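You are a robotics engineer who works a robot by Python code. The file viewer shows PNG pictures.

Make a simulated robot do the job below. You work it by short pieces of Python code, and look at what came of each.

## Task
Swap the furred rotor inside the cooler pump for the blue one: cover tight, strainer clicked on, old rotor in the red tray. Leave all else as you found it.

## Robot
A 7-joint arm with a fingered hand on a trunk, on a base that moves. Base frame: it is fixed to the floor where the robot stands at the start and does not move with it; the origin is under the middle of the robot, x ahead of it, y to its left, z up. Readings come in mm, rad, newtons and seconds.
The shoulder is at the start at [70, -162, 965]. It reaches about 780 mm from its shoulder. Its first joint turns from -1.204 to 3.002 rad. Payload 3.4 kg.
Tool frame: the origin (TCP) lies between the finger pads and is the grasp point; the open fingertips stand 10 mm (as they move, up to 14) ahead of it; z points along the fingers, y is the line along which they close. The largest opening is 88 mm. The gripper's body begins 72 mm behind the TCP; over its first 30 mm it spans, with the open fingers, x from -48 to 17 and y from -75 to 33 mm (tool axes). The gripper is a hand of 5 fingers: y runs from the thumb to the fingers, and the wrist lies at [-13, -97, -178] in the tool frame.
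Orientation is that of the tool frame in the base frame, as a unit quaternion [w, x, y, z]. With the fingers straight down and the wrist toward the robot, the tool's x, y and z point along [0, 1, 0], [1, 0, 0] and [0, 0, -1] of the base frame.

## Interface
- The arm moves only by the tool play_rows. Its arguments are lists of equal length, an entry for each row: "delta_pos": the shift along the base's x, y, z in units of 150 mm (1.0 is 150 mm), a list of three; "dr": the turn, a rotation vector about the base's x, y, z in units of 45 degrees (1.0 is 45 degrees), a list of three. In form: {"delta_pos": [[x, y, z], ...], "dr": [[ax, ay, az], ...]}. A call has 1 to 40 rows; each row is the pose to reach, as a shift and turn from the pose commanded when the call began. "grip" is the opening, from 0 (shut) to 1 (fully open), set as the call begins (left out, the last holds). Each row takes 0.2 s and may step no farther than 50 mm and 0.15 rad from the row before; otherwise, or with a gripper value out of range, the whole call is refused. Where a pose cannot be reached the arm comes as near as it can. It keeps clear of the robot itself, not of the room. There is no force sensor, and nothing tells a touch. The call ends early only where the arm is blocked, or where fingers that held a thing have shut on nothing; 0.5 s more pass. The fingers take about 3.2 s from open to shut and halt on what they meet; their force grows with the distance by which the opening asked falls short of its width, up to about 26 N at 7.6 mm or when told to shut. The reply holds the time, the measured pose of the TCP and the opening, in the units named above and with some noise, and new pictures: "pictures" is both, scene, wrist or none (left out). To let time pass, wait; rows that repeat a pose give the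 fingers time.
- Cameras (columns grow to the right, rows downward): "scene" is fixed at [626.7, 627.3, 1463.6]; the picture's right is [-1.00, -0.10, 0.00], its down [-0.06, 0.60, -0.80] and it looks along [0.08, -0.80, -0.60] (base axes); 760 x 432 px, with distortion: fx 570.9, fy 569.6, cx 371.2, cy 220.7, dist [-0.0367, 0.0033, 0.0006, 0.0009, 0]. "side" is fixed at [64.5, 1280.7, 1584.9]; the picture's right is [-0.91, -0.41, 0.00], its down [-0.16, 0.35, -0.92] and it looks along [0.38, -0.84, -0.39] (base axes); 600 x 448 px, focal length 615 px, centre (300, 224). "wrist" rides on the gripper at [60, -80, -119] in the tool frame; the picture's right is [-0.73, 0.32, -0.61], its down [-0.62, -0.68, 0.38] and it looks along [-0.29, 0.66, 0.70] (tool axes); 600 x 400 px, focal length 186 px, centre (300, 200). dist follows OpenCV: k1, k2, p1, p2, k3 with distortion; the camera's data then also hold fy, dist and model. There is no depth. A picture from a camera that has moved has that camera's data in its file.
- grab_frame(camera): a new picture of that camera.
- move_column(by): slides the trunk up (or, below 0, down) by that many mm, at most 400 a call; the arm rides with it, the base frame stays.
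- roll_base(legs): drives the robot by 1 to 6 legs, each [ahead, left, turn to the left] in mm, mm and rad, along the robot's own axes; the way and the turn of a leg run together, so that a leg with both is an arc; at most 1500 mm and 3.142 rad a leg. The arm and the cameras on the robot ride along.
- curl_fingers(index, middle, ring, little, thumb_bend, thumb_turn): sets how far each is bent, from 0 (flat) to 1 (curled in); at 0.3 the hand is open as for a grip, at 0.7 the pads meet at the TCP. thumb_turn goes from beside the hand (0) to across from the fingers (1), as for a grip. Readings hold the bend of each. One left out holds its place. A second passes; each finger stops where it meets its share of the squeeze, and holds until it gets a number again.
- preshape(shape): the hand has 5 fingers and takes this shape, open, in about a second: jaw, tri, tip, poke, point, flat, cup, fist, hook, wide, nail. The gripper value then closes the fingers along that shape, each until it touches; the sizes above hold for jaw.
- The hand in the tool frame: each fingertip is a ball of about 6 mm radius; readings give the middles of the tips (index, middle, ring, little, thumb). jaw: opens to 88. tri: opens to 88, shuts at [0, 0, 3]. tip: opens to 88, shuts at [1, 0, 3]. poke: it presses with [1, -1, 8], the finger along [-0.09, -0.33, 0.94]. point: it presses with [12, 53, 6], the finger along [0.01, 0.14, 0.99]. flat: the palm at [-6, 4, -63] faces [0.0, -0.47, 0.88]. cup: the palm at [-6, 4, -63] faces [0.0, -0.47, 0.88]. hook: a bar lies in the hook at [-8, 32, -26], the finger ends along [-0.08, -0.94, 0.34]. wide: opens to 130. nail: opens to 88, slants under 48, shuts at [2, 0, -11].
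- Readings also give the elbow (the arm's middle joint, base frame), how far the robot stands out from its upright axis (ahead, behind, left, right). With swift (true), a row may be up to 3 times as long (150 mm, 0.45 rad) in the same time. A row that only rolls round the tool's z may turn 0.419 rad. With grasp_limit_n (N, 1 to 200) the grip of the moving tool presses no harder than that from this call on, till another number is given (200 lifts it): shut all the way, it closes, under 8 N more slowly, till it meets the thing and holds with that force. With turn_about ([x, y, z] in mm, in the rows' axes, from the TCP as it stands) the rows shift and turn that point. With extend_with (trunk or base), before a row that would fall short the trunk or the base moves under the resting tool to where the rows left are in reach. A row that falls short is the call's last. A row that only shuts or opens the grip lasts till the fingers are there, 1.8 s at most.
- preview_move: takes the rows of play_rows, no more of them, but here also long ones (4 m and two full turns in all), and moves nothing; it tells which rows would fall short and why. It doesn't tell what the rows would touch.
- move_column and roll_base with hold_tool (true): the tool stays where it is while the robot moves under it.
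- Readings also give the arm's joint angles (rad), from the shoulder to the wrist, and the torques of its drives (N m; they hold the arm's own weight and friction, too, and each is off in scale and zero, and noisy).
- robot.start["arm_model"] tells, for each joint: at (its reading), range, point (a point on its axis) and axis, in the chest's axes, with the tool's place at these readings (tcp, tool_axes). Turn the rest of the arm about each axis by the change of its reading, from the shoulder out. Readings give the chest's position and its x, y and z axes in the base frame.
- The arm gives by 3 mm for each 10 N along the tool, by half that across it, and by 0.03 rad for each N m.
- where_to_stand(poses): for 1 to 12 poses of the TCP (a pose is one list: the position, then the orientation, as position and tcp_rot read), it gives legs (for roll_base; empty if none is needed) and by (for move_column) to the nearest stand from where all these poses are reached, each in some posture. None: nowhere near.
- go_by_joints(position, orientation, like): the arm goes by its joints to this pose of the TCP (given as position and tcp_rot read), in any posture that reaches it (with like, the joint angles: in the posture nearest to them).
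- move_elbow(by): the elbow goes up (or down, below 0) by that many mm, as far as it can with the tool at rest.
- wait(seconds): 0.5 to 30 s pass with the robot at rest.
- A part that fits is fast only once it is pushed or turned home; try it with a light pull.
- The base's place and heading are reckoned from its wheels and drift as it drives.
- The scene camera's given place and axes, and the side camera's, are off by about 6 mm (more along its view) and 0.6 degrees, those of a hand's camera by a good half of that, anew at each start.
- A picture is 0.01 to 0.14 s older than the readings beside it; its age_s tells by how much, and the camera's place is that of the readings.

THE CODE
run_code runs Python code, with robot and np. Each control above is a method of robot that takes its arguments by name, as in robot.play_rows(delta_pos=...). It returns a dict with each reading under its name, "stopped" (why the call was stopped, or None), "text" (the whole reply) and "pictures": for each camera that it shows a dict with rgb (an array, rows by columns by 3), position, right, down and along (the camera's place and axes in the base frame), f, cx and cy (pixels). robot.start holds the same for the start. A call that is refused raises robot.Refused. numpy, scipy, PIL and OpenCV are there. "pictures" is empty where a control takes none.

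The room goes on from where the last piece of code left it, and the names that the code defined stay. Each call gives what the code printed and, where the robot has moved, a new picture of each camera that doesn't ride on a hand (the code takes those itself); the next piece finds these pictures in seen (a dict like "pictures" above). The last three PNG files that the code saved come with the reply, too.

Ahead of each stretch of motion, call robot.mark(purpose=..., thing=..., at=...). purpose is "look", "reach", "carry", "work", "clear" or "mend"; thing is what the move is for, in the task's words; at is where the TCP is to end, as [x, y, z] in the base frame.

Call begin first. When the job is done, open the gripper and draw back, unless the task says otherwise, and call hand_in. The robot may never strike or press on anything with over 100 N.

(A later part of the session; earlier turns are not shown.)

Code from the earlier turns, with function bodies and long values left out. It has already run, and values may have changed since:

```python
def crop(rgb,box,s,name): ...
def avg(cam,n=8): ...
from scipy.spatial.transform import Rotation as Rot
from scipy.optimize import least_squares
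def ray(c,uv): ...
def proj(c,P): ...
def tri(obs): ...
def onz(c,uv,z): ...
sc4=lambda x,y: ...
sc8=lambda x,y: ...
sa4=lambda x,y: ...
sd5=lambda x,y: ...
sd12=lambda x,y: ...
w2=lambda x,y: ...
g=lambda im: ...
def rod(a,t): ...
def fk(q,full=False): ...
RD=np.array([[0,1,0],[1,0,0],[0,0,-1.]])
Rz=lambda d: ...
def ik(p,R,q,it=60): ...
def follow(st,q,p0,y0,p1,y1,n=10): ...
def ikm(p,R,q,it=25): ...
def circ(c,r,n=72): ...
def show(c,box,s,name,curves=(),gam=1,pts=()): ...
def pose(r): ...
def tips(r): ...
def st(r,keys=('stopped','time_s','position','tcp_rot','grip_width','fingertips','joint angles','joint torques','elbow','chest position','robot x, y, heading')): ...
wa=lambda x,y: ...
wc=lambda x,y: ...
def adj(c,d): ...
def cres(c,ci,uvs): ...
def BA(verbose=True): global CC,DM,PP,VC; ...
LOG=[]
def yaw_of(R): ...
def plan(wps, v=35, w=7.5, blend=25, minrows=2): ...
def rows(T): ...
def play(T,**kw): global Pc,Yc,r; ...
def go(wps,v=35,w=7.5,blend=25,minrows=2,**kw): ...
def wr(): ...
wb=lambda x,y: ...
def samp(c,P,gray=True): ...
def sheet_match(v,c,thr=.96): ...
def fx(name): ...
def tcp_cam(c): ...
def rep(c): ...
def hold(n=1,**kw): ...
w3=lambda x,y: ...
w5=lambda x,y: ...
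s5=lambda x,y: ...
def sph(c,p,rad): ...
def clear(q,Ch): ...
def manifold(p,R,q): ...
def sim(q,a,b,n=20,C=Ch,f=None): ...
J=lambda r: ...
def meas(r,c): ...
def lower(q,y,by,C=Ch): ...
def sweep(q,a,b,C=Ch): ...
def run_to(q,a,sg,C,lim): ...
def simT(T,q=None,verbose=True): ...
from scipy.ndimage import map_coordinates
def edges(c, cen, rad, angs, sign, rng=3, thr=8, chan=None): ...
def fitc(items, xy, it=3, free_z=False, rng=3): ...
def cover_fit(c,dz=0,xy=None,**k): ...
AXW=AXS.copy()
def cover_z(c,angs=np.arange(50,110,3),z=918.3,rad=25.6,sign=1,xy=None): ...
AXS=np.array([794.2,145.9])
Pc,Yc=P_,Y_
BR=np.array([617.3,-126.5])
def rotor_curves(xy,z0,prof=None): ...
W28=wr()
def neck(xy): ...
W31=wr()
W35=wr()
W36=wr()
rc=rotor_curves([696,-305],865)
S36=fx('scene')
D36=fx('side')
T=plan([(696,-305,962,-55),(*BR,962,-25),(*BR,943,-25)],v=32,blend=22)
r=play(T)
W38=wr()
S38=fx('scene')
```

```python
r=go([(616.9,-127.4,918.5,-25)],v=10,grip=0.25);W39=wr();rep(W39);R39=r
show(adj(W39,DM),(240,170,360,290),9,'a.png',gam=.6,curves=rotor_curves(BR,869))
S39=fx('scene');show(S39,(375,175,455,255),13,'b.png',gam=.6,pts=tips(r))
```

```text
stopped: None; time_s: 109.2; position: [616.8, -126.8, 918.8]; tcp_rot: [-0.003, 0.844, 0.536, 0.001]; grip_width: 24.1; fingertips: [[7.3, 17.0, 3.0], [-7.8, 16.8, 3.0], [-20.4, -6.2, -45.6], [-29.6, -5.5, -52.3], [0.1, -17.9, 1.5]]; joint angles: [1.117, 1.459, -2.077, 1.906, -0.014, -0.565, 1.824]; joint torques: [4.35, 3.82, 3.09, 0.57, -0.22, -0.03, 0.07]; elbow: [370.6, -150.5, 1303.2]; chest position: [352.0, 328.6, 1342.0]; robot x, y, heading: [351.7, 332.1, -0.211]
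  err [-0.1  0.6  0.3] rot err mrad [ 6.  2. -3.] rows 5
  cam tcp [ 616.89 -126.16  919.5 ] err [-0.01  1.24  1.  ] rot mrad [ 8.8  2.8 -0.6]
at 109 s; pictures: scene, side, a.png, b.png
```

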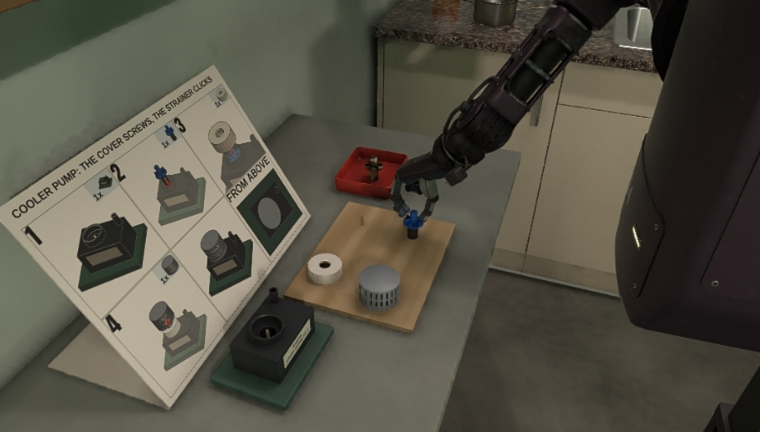

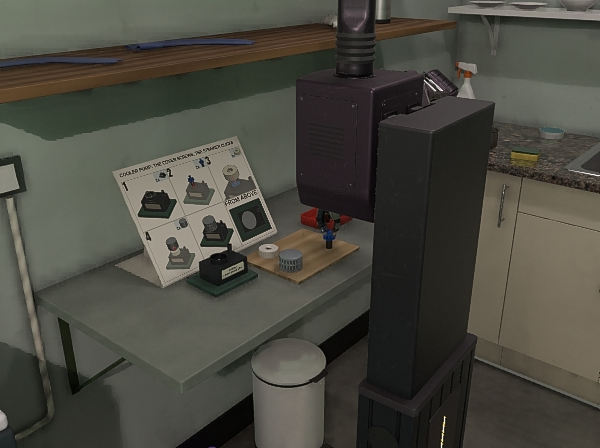

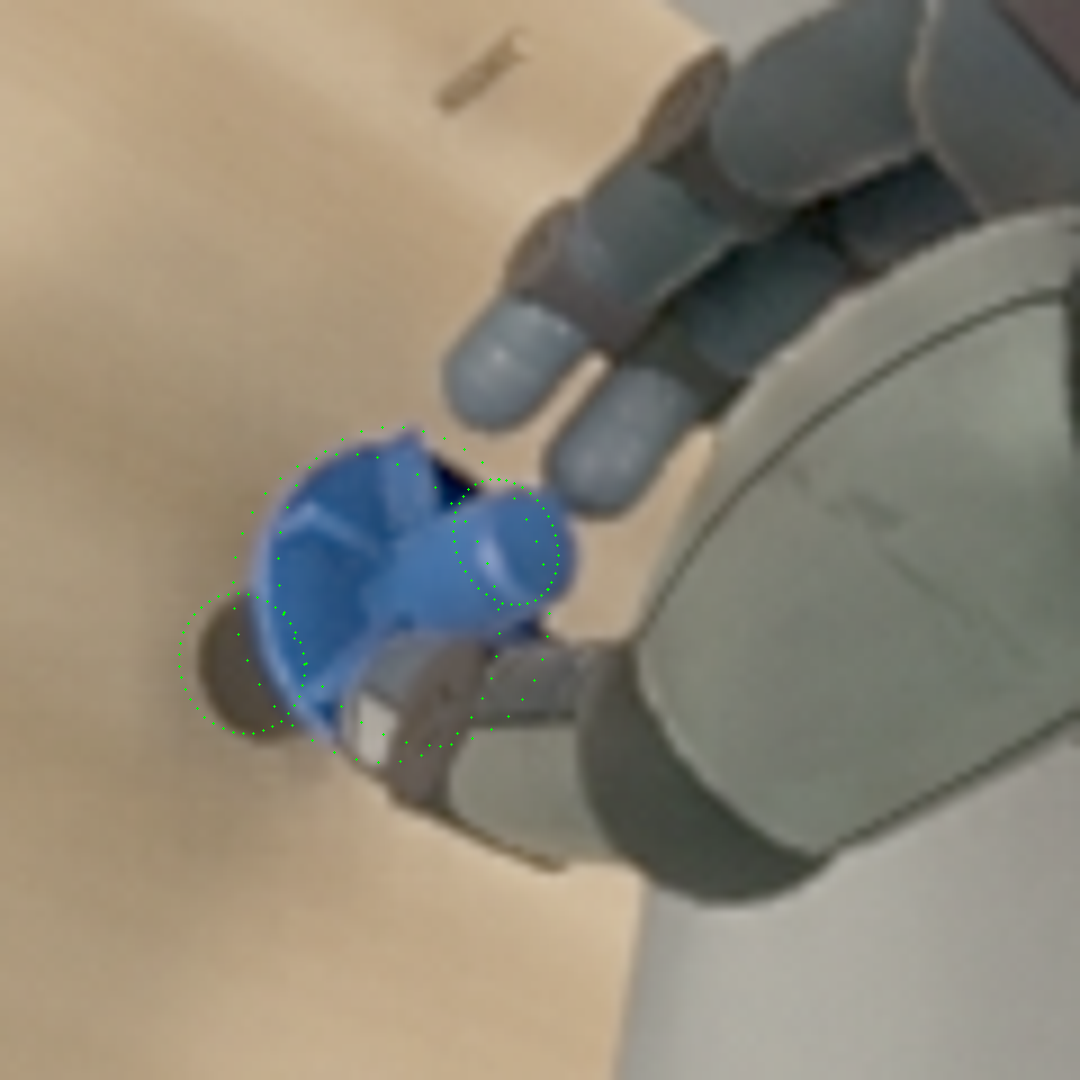

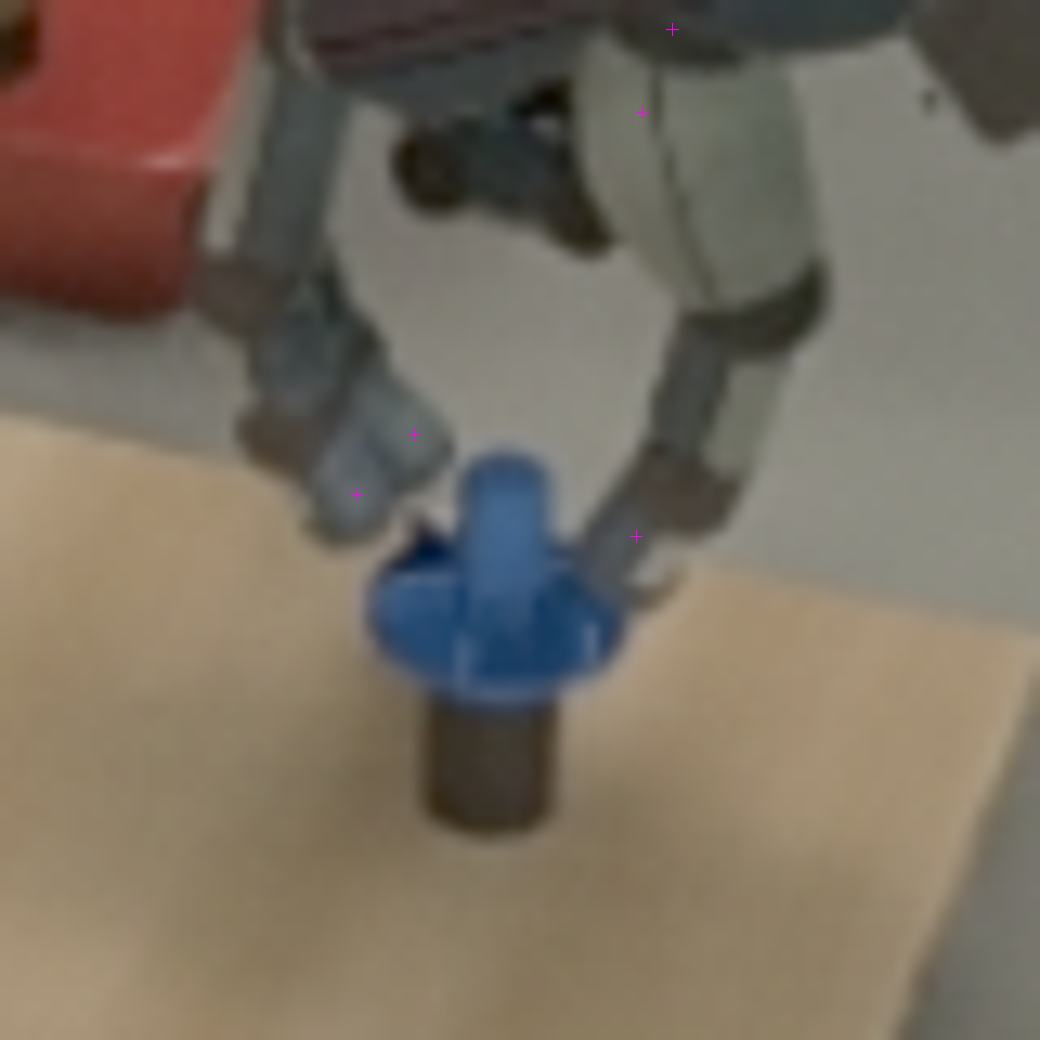

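```python
r=play([(616.5,-128.4,918.5,-25)]*5,grip=0.03);W40=wr();rep(W40);R40=r
show(adj(W40,DM),(240,170,360,290),9,'a.png',gam=.6)
if 3<r['grip_width']<8:
    robot.mark(purpose='carry',thing='blue rotor',at=[793.5,146,939])
    r=play([(616.5,-128.4,z,-25) for z in (921,925,930,936,943,950,955)]);W41=wr();rep(W41);R41=r
    show(adj(W41,DM),(240,170,360,290),9,'b.png',gam=.6)
S41=fx('scene');show(S41,(375,165,455,245),13,'c.png',gam=.6,curves=rotor_curves(BR,869+36.5))
```

```text
stopped: None; time_s: 111.4; position: [616.2, -126.6, 919.2]; tcp_rot: [-0.003, 0.844, 0.536, 0.001]; grip_width: 5.9; fingertips: [[8.7, 7.7, 2.8], [-7.3, 4.5, 1.9], [-20.6, -5.7, -53.2], [-31.5, -6.1, -58.6], [1.8, -9.3, 1.4]]; joint angles: [1.115, 1.461, -2.077, 1.904, -0.017, -0.565, 1.826]; joint torques: [3.93, 4.14, 3.19, 0.98, -0.32, 0.05, 0.16]; elbow: [369.5, -147.0, 1302.9]; chest position: [351.7, 328.6, 1342.0]; robot x, y, heading: [351.7, 332.1, -0.211]
  err [-0.3  1.8  0.7] rot err mrad [ 6.  2. -3.] rows 5
  cam tcp [ 616.74 -126.44  918.09] err [ 0.24  1.96 -0.41] rot mrad [ 6.7  2.8 -1.2]
stopped: None; time_s: 113.3; position: [615.8, -128.5, 956.1]; tcp_rot: [-0.003, 0.844, 0.537, 0.001]; grip_width: 4.8; fingertips: [[6.2, 7.5, 3.1], [-7.2, 5.4, 3.5], [-21.5, -3.1, -54.8], [-31.6, -5.4, -58.3], [1.4, -9.5, 2.1]]; joint angles: [1.187, 1.56, -2.03, 2.007, 0.178, -0.586, 1.599]; joint torques: [3.73, 3.15, 3.14, 0.46, -0.32, 0.11, 0.12]; elbow: [342.1, -147.2, 1321.5]; chest position: [351.7, 328.6, 1342.0]; robot x, y, heading: [351.7, 332.1, -0.211]
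  err [-0.7 -0.1  1.1] rot err mrad [ 6.  2. -1.] rows 7
  cam tcp [ 616.95 -127.33  955.75] err [0.45 1.07 0.75] rot mrad [ 8.   1.  -0.1]
at 113 s; pictures: scene, side, a.png, b.png, c.png
```

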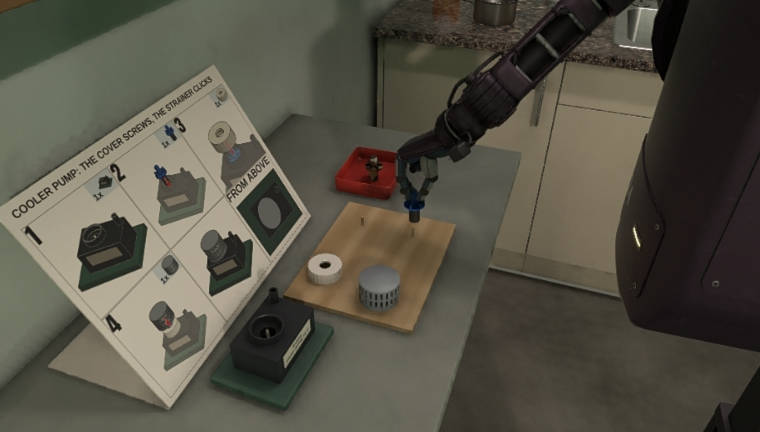

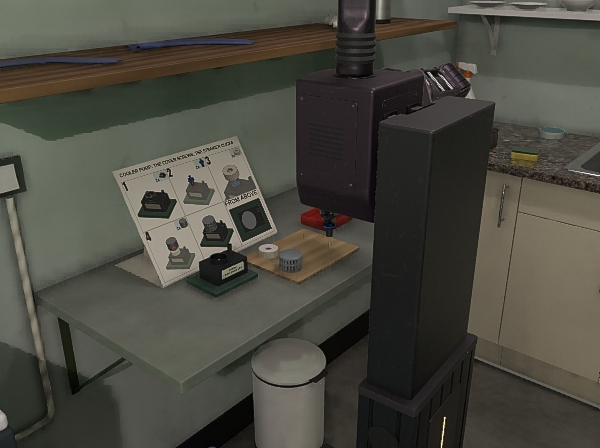

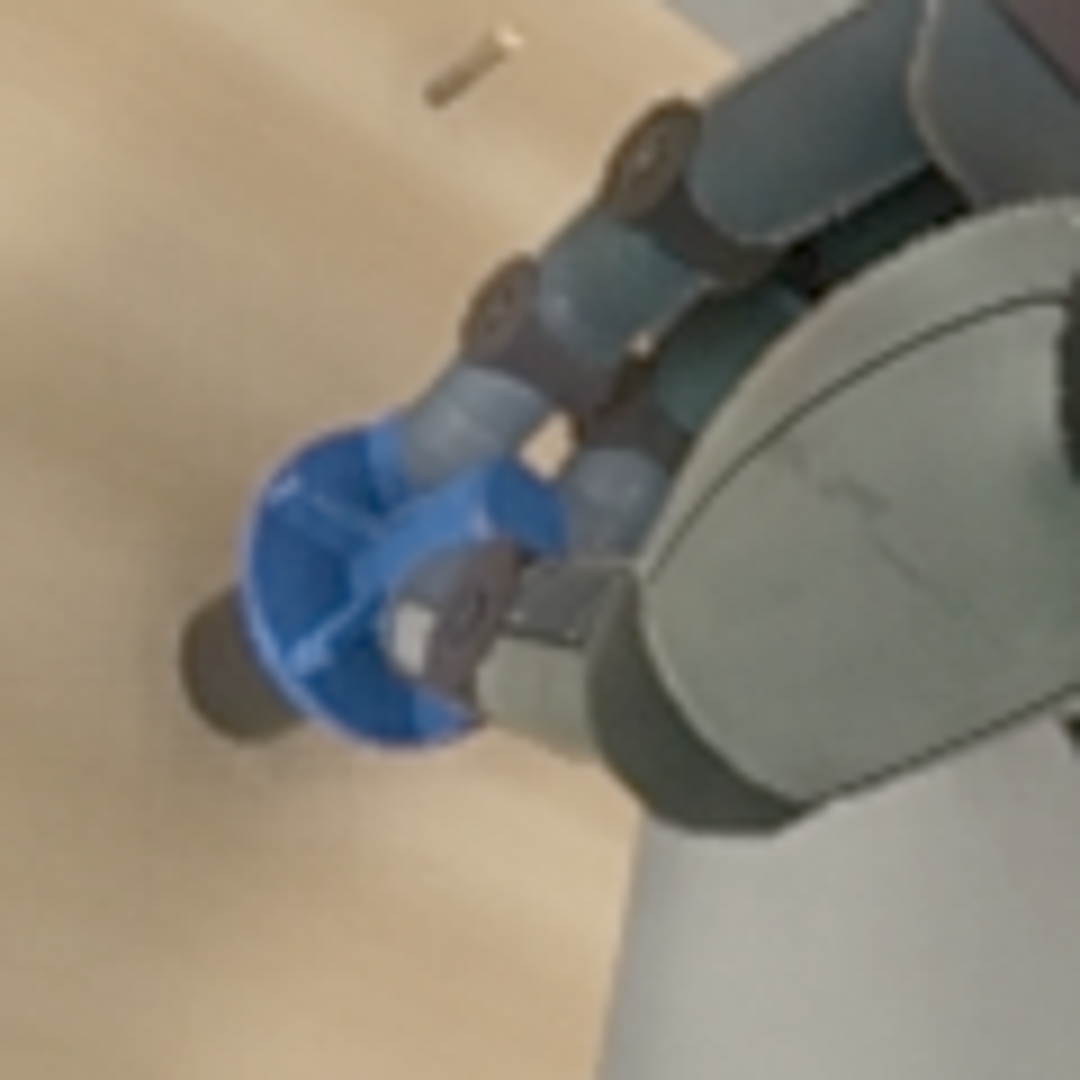

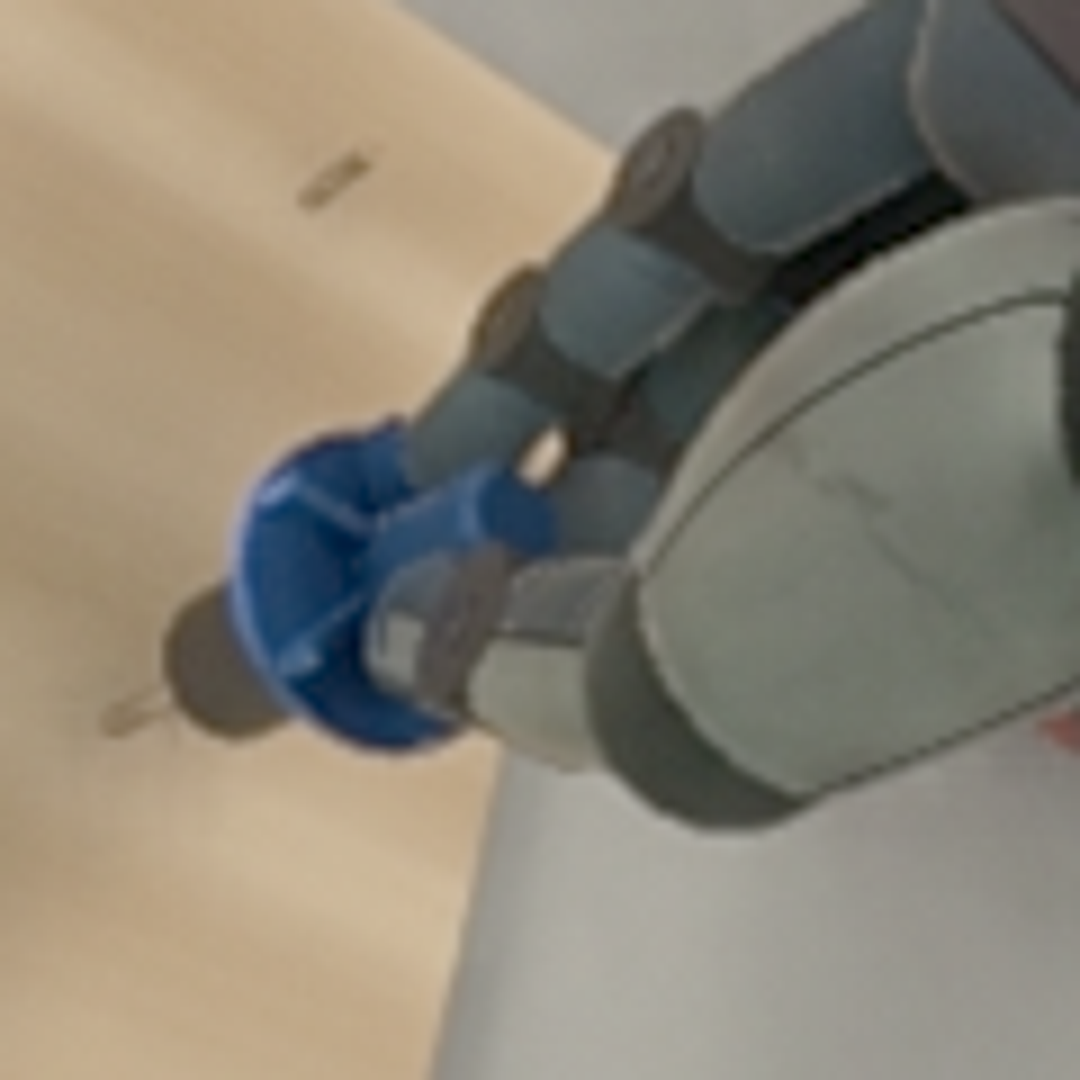

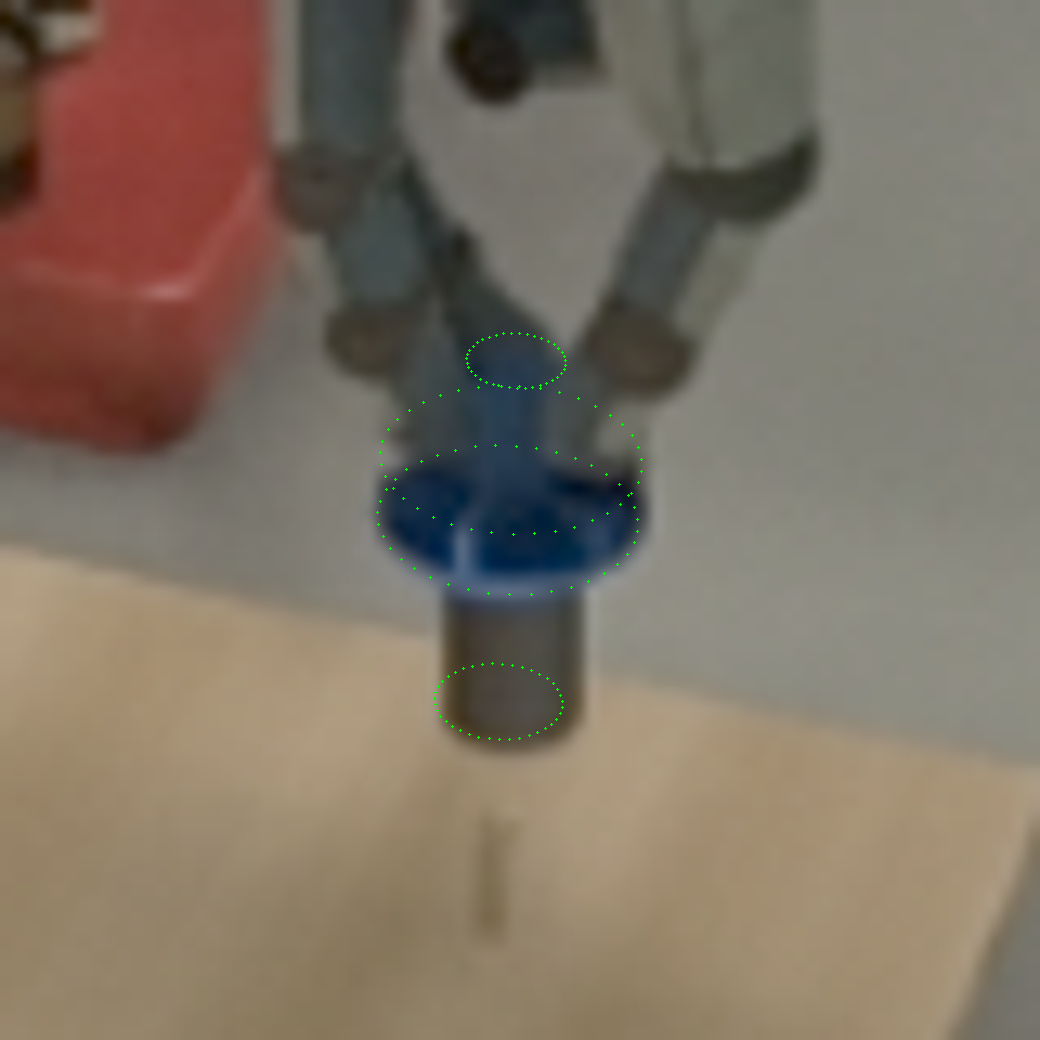

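```python
D41=fx('side')
def rotor_contour(c,x,G):
    # x: bottom xyz, lean x,y (mm per 50); G: magnet r, disc r, disc h ; returns points & tangents
    b=np.array(x[:3]);a=np.array([x[3]/50,x[4]/50,1.]);a/=np.linalg.norm(a)
    v=c['position']-b;u=v-a*(v@a);dist=np.linalg.norm(u);u/=dist;w=np.cross(a,u);P=[];Tn=[]
    wrist=c['f']<300
    def arc(h,rad,angs):
        for t in np.radians(angs):P.append(b+h*a+rad*(np.cos(t)*u+np.sin(t)*w));Tn.append(-np.sin(t)*u+np.cos(t)*w)
    arc(0.3,G[0],np.arange(-80,81,10))
    t=np.arccos(G[0]/dist)
    for s in(-1,1):
        for h in (np.arange(1,6,2) if wrist else np.arange(1,15,1.5)):P.append(b+h*a+G[0]*(np.cos(t)*u+s*np.sin(t)*w));Tn.append(a*s)
    if wrist:arc(G[2],G[1],np.r_[np.arange(-80,-25,5),np.arange(25,70,5)])
    else:arc(G[2],G[1],np.r_[np.arange(-90,-35,6),np.arange(36,91,6)])
    return np.array(P),np.array(Tn)
def find_edges(c,P,Tn,rng):
    im=c['rgb'].astype(float)@np.array([.4,.5,.1]);U=proj(c,P);t=proj(c,P+.1*Tn)-U;N=np.c_[t[:,1],-t[:,0]];N/=np.linalg.norm(N,axis=1)[:,None]
    E=[];Wt=[];s=np.arange(-rng,rng+.01,.1)
    for u,n in zip(U,N):
        f=lambda o:map_coordinates(im,[u[1]+(s+o)*n[1]-.5,u[0]+(s+o)*n[0]-.5],order=1)
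        g=np.abs(f(-.7)-f(.7));i=g.argmax();w=np.clip(g-.7*g[i],0,None)*(np.abs(s-s[i])<1.2)
        E.append(u+n*(w@s/(w.sum()+1e-9)));Wt.append(min(1,g[i]/20)*(g[i]>6)*(1<i<len(s)-2))
    return np.array(E),N,np.array(Wt)
def fit_rotor(cams,x0,G,freeG=False,upright=False,wts=None):
    x=np.r_[x0,G,0,0,0];wts=wts or [1]*len(cams)
    sh=lambda c,p:np.r_[p[:3]+(p[8:] if c['f']<300 else 0),p[3:5]]
    for k in range(4):
        D=[find_edges(c,*rotor_contour(c,sh(c,x),x[5:8]),3 if k==0 else 1.8) for c in cams]
        def f(p):
            R=[((proj(c,rotor_contour(c,sh(c,p),p[5:8])[0])-E)*N).sum(1)*Wt*w for c,(E,N,Wt),w in zip(cams,D,wts)]
            return np.concatenate(R+[(p[5:8]-G)*(.01 if freeG else 50),p[8:]*.15,p[3:5]*(50 if upright else .001),(p[:3]-x0[:3])*.01])
        s=least_squares(f,x,loss='soft_l1',f_scale=.3);x=s.x
    return x.round(2),round(float(np.sqrt(np.mean(s.fun**2))),2)
G=np.array([8,16,28.])
x,e=fit_rotor([adj(W38,DM),S38,D36],[*BR,869,0,0],G,True,True);print(x,e);G=x[5:8]
print(fit_rotor([adj(W38,DM),S38,D36],[*BR,869,0,0],G))
print(fit_rotor([adj(W39,DM),S39,D36],[*BR,869,0,0],G))
x41,e=fit_rotor([adj(W41,DM),S41,D41],[615.5,-125.5,905.5,2,-2],G);print(x41,e)
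print(fit_rotor([adj(W41,DM),S41],[615.5,-125.5,905.5,2,-2],G))
c=adj(W41,DM);show(c,(245,200,315,270),14,'a.png',[rotor_contour(c,np.r_[x41[:3]+x41[8:],x41[3:5]],G)[0]],.7)
```

```text
[ 6.1716e+02 -1.2590e+02  8.6954e+02  0.0000e+00 -0.0000e+00  8.6300e+00
  1.6410e+01  2.9340e+01  1.5000e-01 -1.1800e+00  2.5800e+00] 0.21
(array([ 6.1715e+02, -1.2587e+02,  8.6953e+02,  3.0000e-02, -1.4000e-01,
        8.6300e+00,  1.6410e+01,  2.9340e+01,  1.4000e-01, -1.1600e+00,
        2.6200e+00]), 0.21)
(array([ 6.1714e+02, -1.2590e+02,  8.6948e+02,  1.3000e-01, -2.5000e-01,
        8.6300e+00,  1.6410e+01,  2.9340e+01, -1.0100e+00, -1.4500e+00,
        3.7000e+00]), 0.2)
[ 6.1537e+02 -1.2187e+02  9.0697e+02  2.2300e+00 -2.4500e+00  8.6300e+00
  1.6410e+01  2.9340e+01  7.8000e-01 -2.7400e+00  1.4100e+00] 0.27
(array([ 6.1544e+02, -1.2216e+02,  9.0660e+02,  2.1100e+00, -2.3500e+00,
        8.6300e+00,  1.6410e+01,  2.9340e+01,  7.0000e-01, -2.4000e+00,
        1.9800e+00]), 0.11)
at 113 s; pictures: a.png
```

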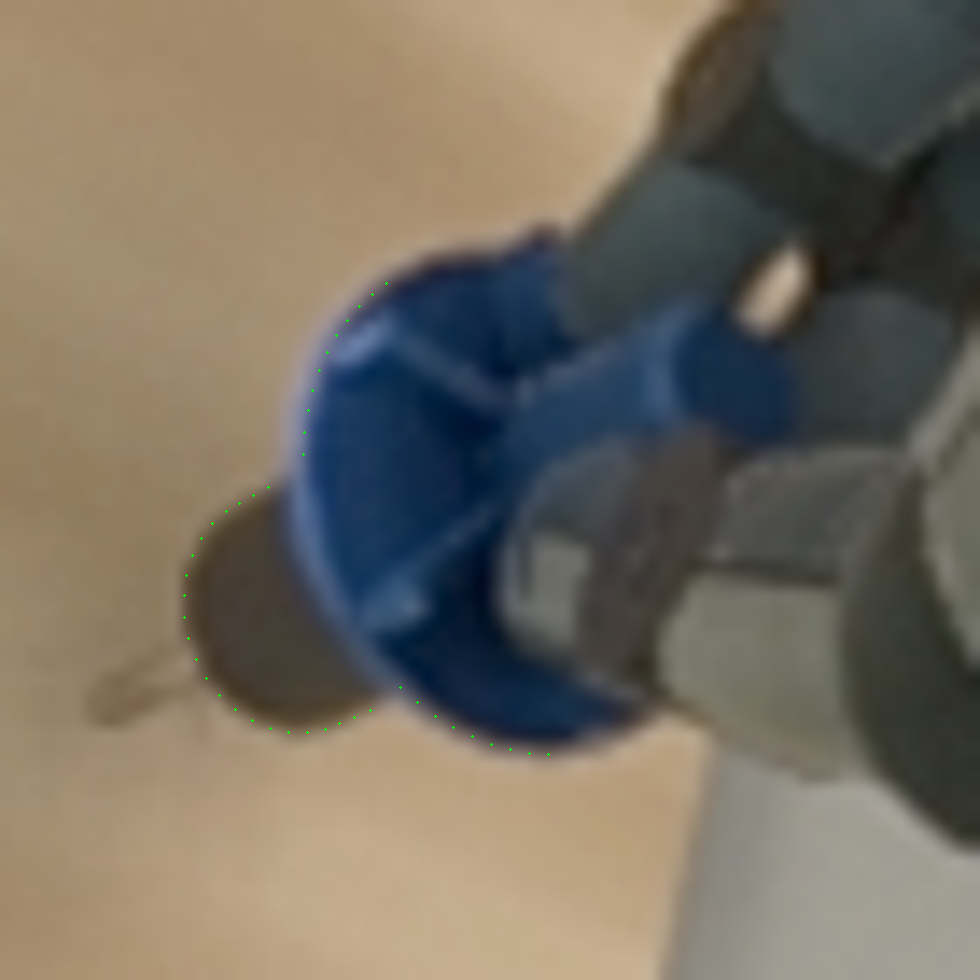

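```python
Tc=np.zeros(2)
def Rcmd(y,t): return Rz(y)@Rot.from_rotvec([t[0],t[1],0]).as_matrix()@RD
def rows(T,tilt=None):
    tl=Tc if tilt is None else np.array(tilt);n=len(T);dr=[]
    for i,y in enumerate(T[:,3]):
        if tilt is None: dr.append([0,0,(y-Yc)/45])
        else: dr.append((Rot.from_matrix(Rcmd(y,Tc+(tl-Tc)*min(1,(i+1)/max(1,n*.8)))@Rcmd(Yc,Tc).T).as_rotvec()/(np.pi/4)).tolist())
    return dict(delta_pos=((T[:,:3]-Pc)/150).tolist(),dr=dr)
def play(T,tilt=None,**kw):
    global Pc,Yc,Tc,r
    T=np.array(T,float);r=robot.play_rows(**rows(T,tilt),**kw)
    Pc=T[-1,:3].copy();Yc=T[-1,3];Tc=Tc if tilt is None else np.array(tilt,float);p,R=pose(r);LOG.append((Pc.copy(),Yc,r))
    st(r,('stopped','time_s','position','grip_width','fingertips','joint angles','joint torques','elbow'));print('  err',(p-Pc).round(1),'rot err mrad',(1000*Rot.from_matrix(R@Rcmd(Yc,Tc).T).as_rotvec()).round(0),'rows',len(T))
    if r['stopped']:print(r['text'])
    return r
np.set_printoptions(suppress=True)
T=plan([(635,-100,992,-21),(792.5,144.8,1002,15),(792.5,144.8,984,15)],v=30,blend=25);simT(T)
r=play(T,tilt=(-.026,-.062));W42=wr();rep(W42);R42=r;S42=fx('scene');D42=fx('side')
rc=rotor_curves(AXW,934)
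show(adj(W42,DM),(220,180,340,300),9,'b.png',gam=.5,curves=rotor_curves(AXS,934))
show(S42,(225,265,305,355),12,'c.png',gam=.5,curves=rc)
show(D42,(195,215,245,270),20,'a.png',gam=.5,curves=rc)
```

```text
sim: shelf clear 101 ok True end q [ 1.33  0.8  -1.93  1.96  0.53 -0.78  1.18]
stopped: None; time_s: 116.6; position: [793.0, 145.1, 983.1]; grip_width: 3.4; fingertips: [[8.5, 7.5, 3.4], [-7.2, 5.4, 3.5], [-21.0, -4.5, -51.5], [-30.1, -5.9, -56.5], [0.7, -11.0, 3.1]]; joint angles: [1.34, 0.792, -1.988, 1.995, 0.372, -0.803, 1.321]; joint torques: [9.99, 0.58, 4.37, 1.47, -0.47, 0.12, 0.11]; elbow: [567.7, -86.6, 1278.3]
  err [ 0.5  0.3 -0.9] rot err mrad [ 3.  3. -1.] rows 14
  cam tcp [792.43 145.53 982.72] err [-0.07  0.73 -1.28] rot mrad [ -2.7 -63.8  -2.8]
at 117 s; pictures: scene, side, b.png, c.png, a.png
```

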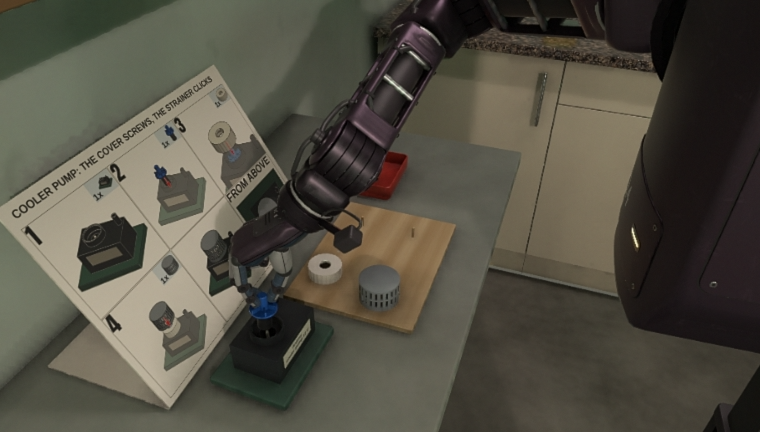

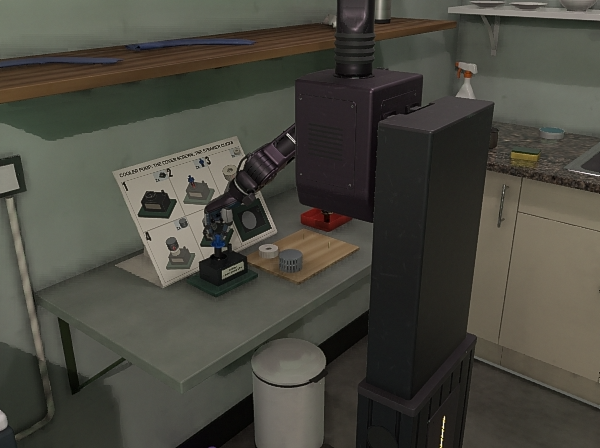

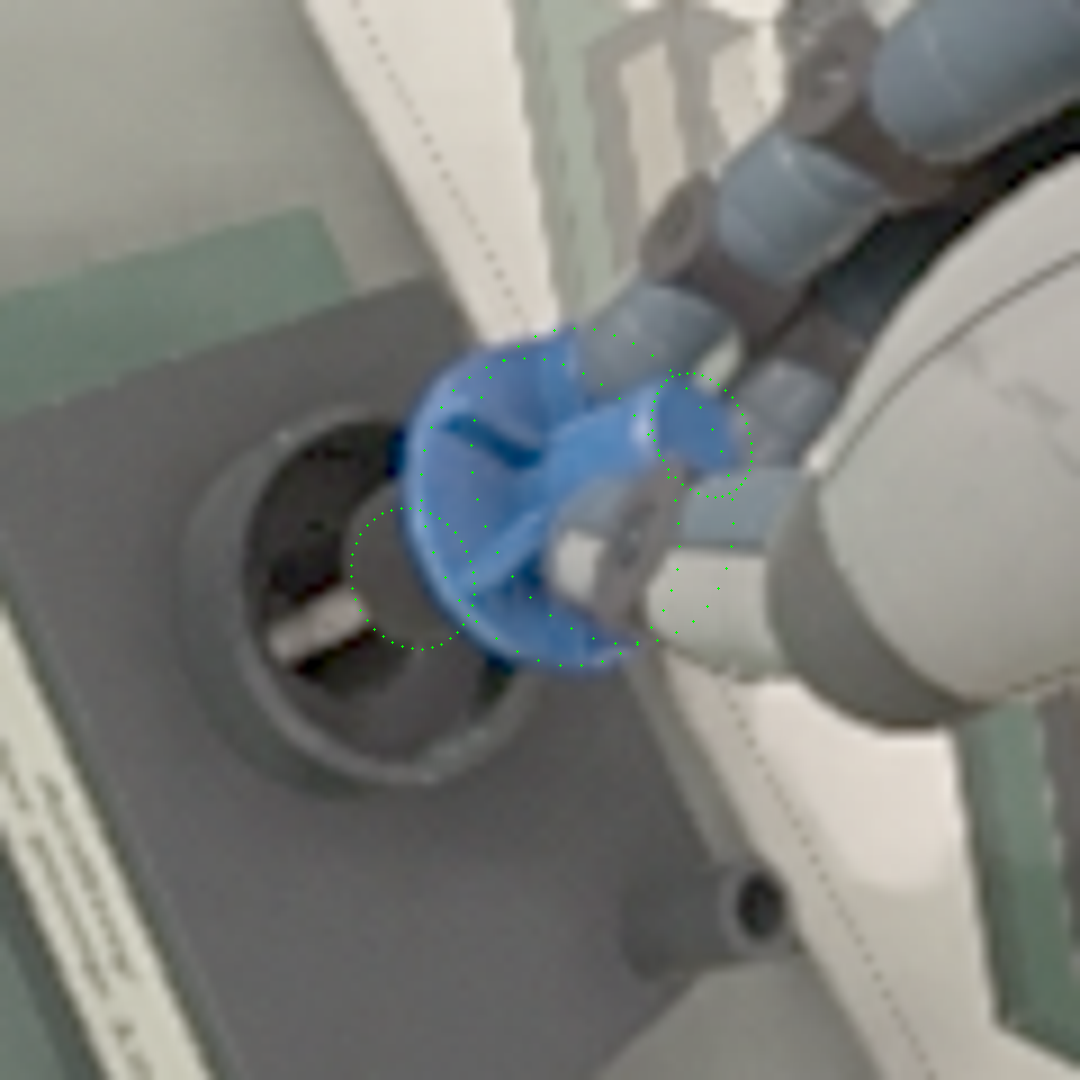

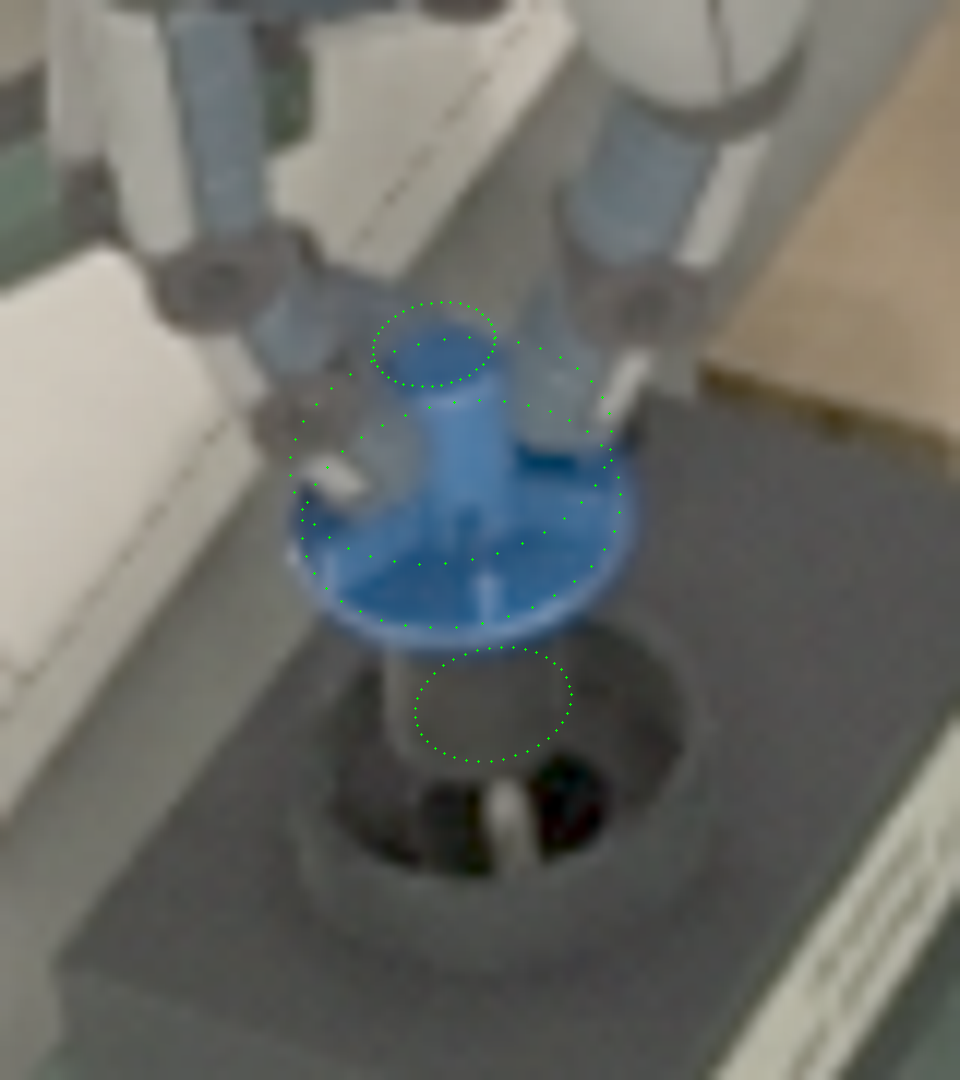

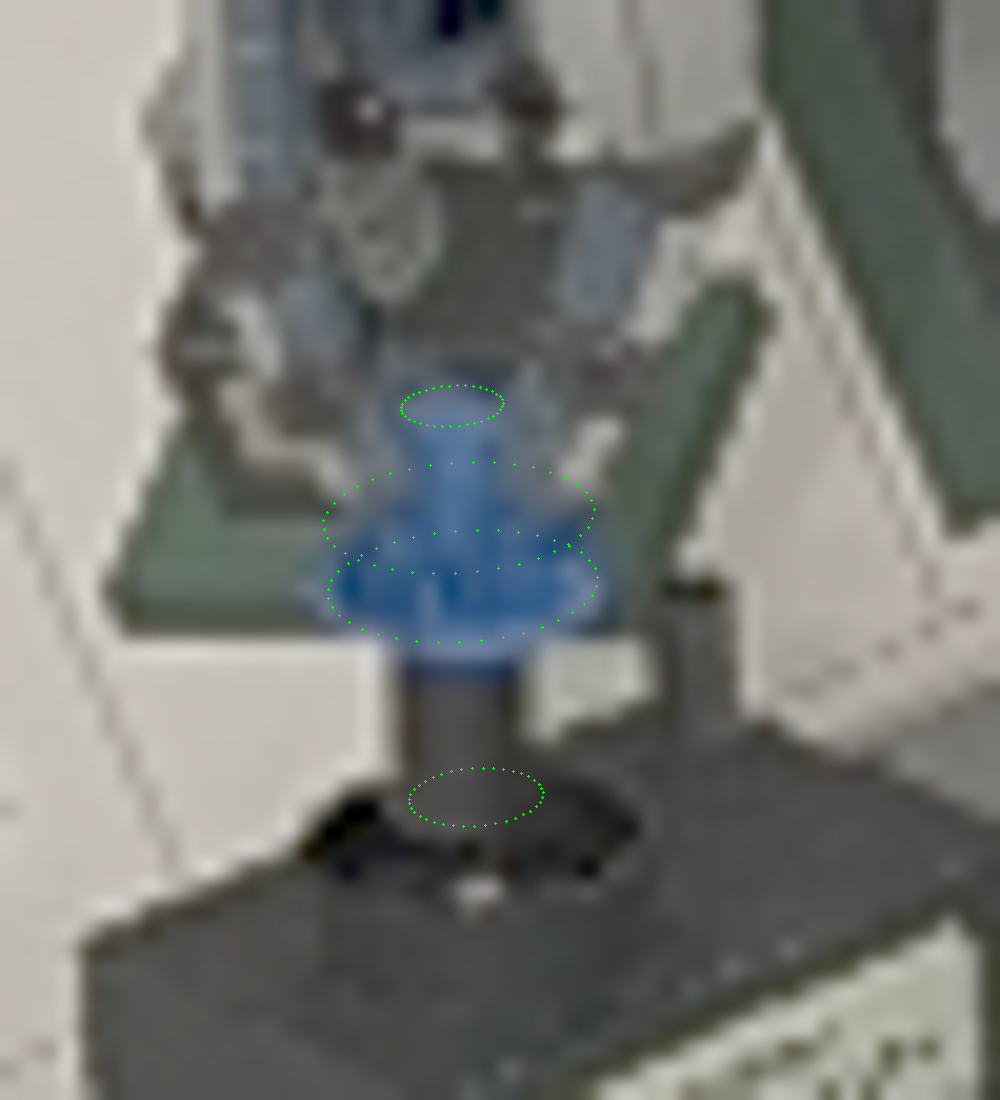

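```python
def enh(c,lo,hi):
    o=dict(c);o['rgb']=np.clip((c['rgb'].astype(float)-lo)*255/(hi-lo),0,255).astype(np.uint8);return o
def shifted(c,d):
    o=dict(c);o['position']=c['position']-np.array(d);return o
a1=robot.grab_frame(camera='scene')['pictures']['scene']['rgb'];a2=robot.grab_frame(camera='scene')['pictures']['scene']['rgb'];print('frame diff',np.abs(a1.astype(int)-a2).mean())
# neck's inner rim in each camera
def rimfit(c,angs,z=929.3,r0=18.2,xy=AXW):
    x=np.r_[xy,r0]
    for k in range(3):
        e=edges(c,[x[0],x[1],z],x[2],angs,-1,2.5,thr=4)
        s=least_squares(lambda p:cres(c,np.array([p[0],p[1],z,p[2]]),e),x,loss='soft_l1',f_scale=.2);x=s.x
    return x.round(2),round(float(np.sqrt(np.mean(s.fun**2))),2),len(e)
print('scene',rimfit(S36,np.arange(0,360,5)),rimfit(S41,np.arange(0,360,5)))
for n,c in(('W28',W28),('W31',W31)):print(n,rimfit(adj(c,DM),np.arange(0,360,5)),rimfit(adj(c,DM),np.arange(55,255,5)))
print('W35',rimfit(adj(W35,DM),np.arange(55,255,5)));print('W42',rimfit(adj(W42,DM),np.arange(55,255,5)))
show(enh(adj(W42,DM),0,70),(240,215,290,270),20,'a.png',gam=.8)
show(enh(S42,0,60),(243,295,290,345),20,'b.png',gam=.8)
show(enh(D42,0,70),(205,238,232,266),36,'c.png',gam=.8)
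```

```text
frame diff 0.7984862329434698
scene (array([793.42, 147.21,  18.77]), 0.29, 69) (array([793.48, 147.23,  18.81]), 0.3, 69)
W28 (array([795.32, 144.97,  18.82]), 0.52, 69) (array([795.86, 144.6 ,  19.27]), 0.73, 40)
W31 (array([793.8 , 145.59,  18.95]), 0.24, 72) (array([794.02, 145.51,  19.1 ]), 0.22, 40)
W35 (array([796.56, 145.09,  19.18]), 0.43, 40)
W42 (array([795.23, 145.7 ,  19.59]), 0.41, 40)
at 117 s; pictures: a.png, b.png, c.png
```

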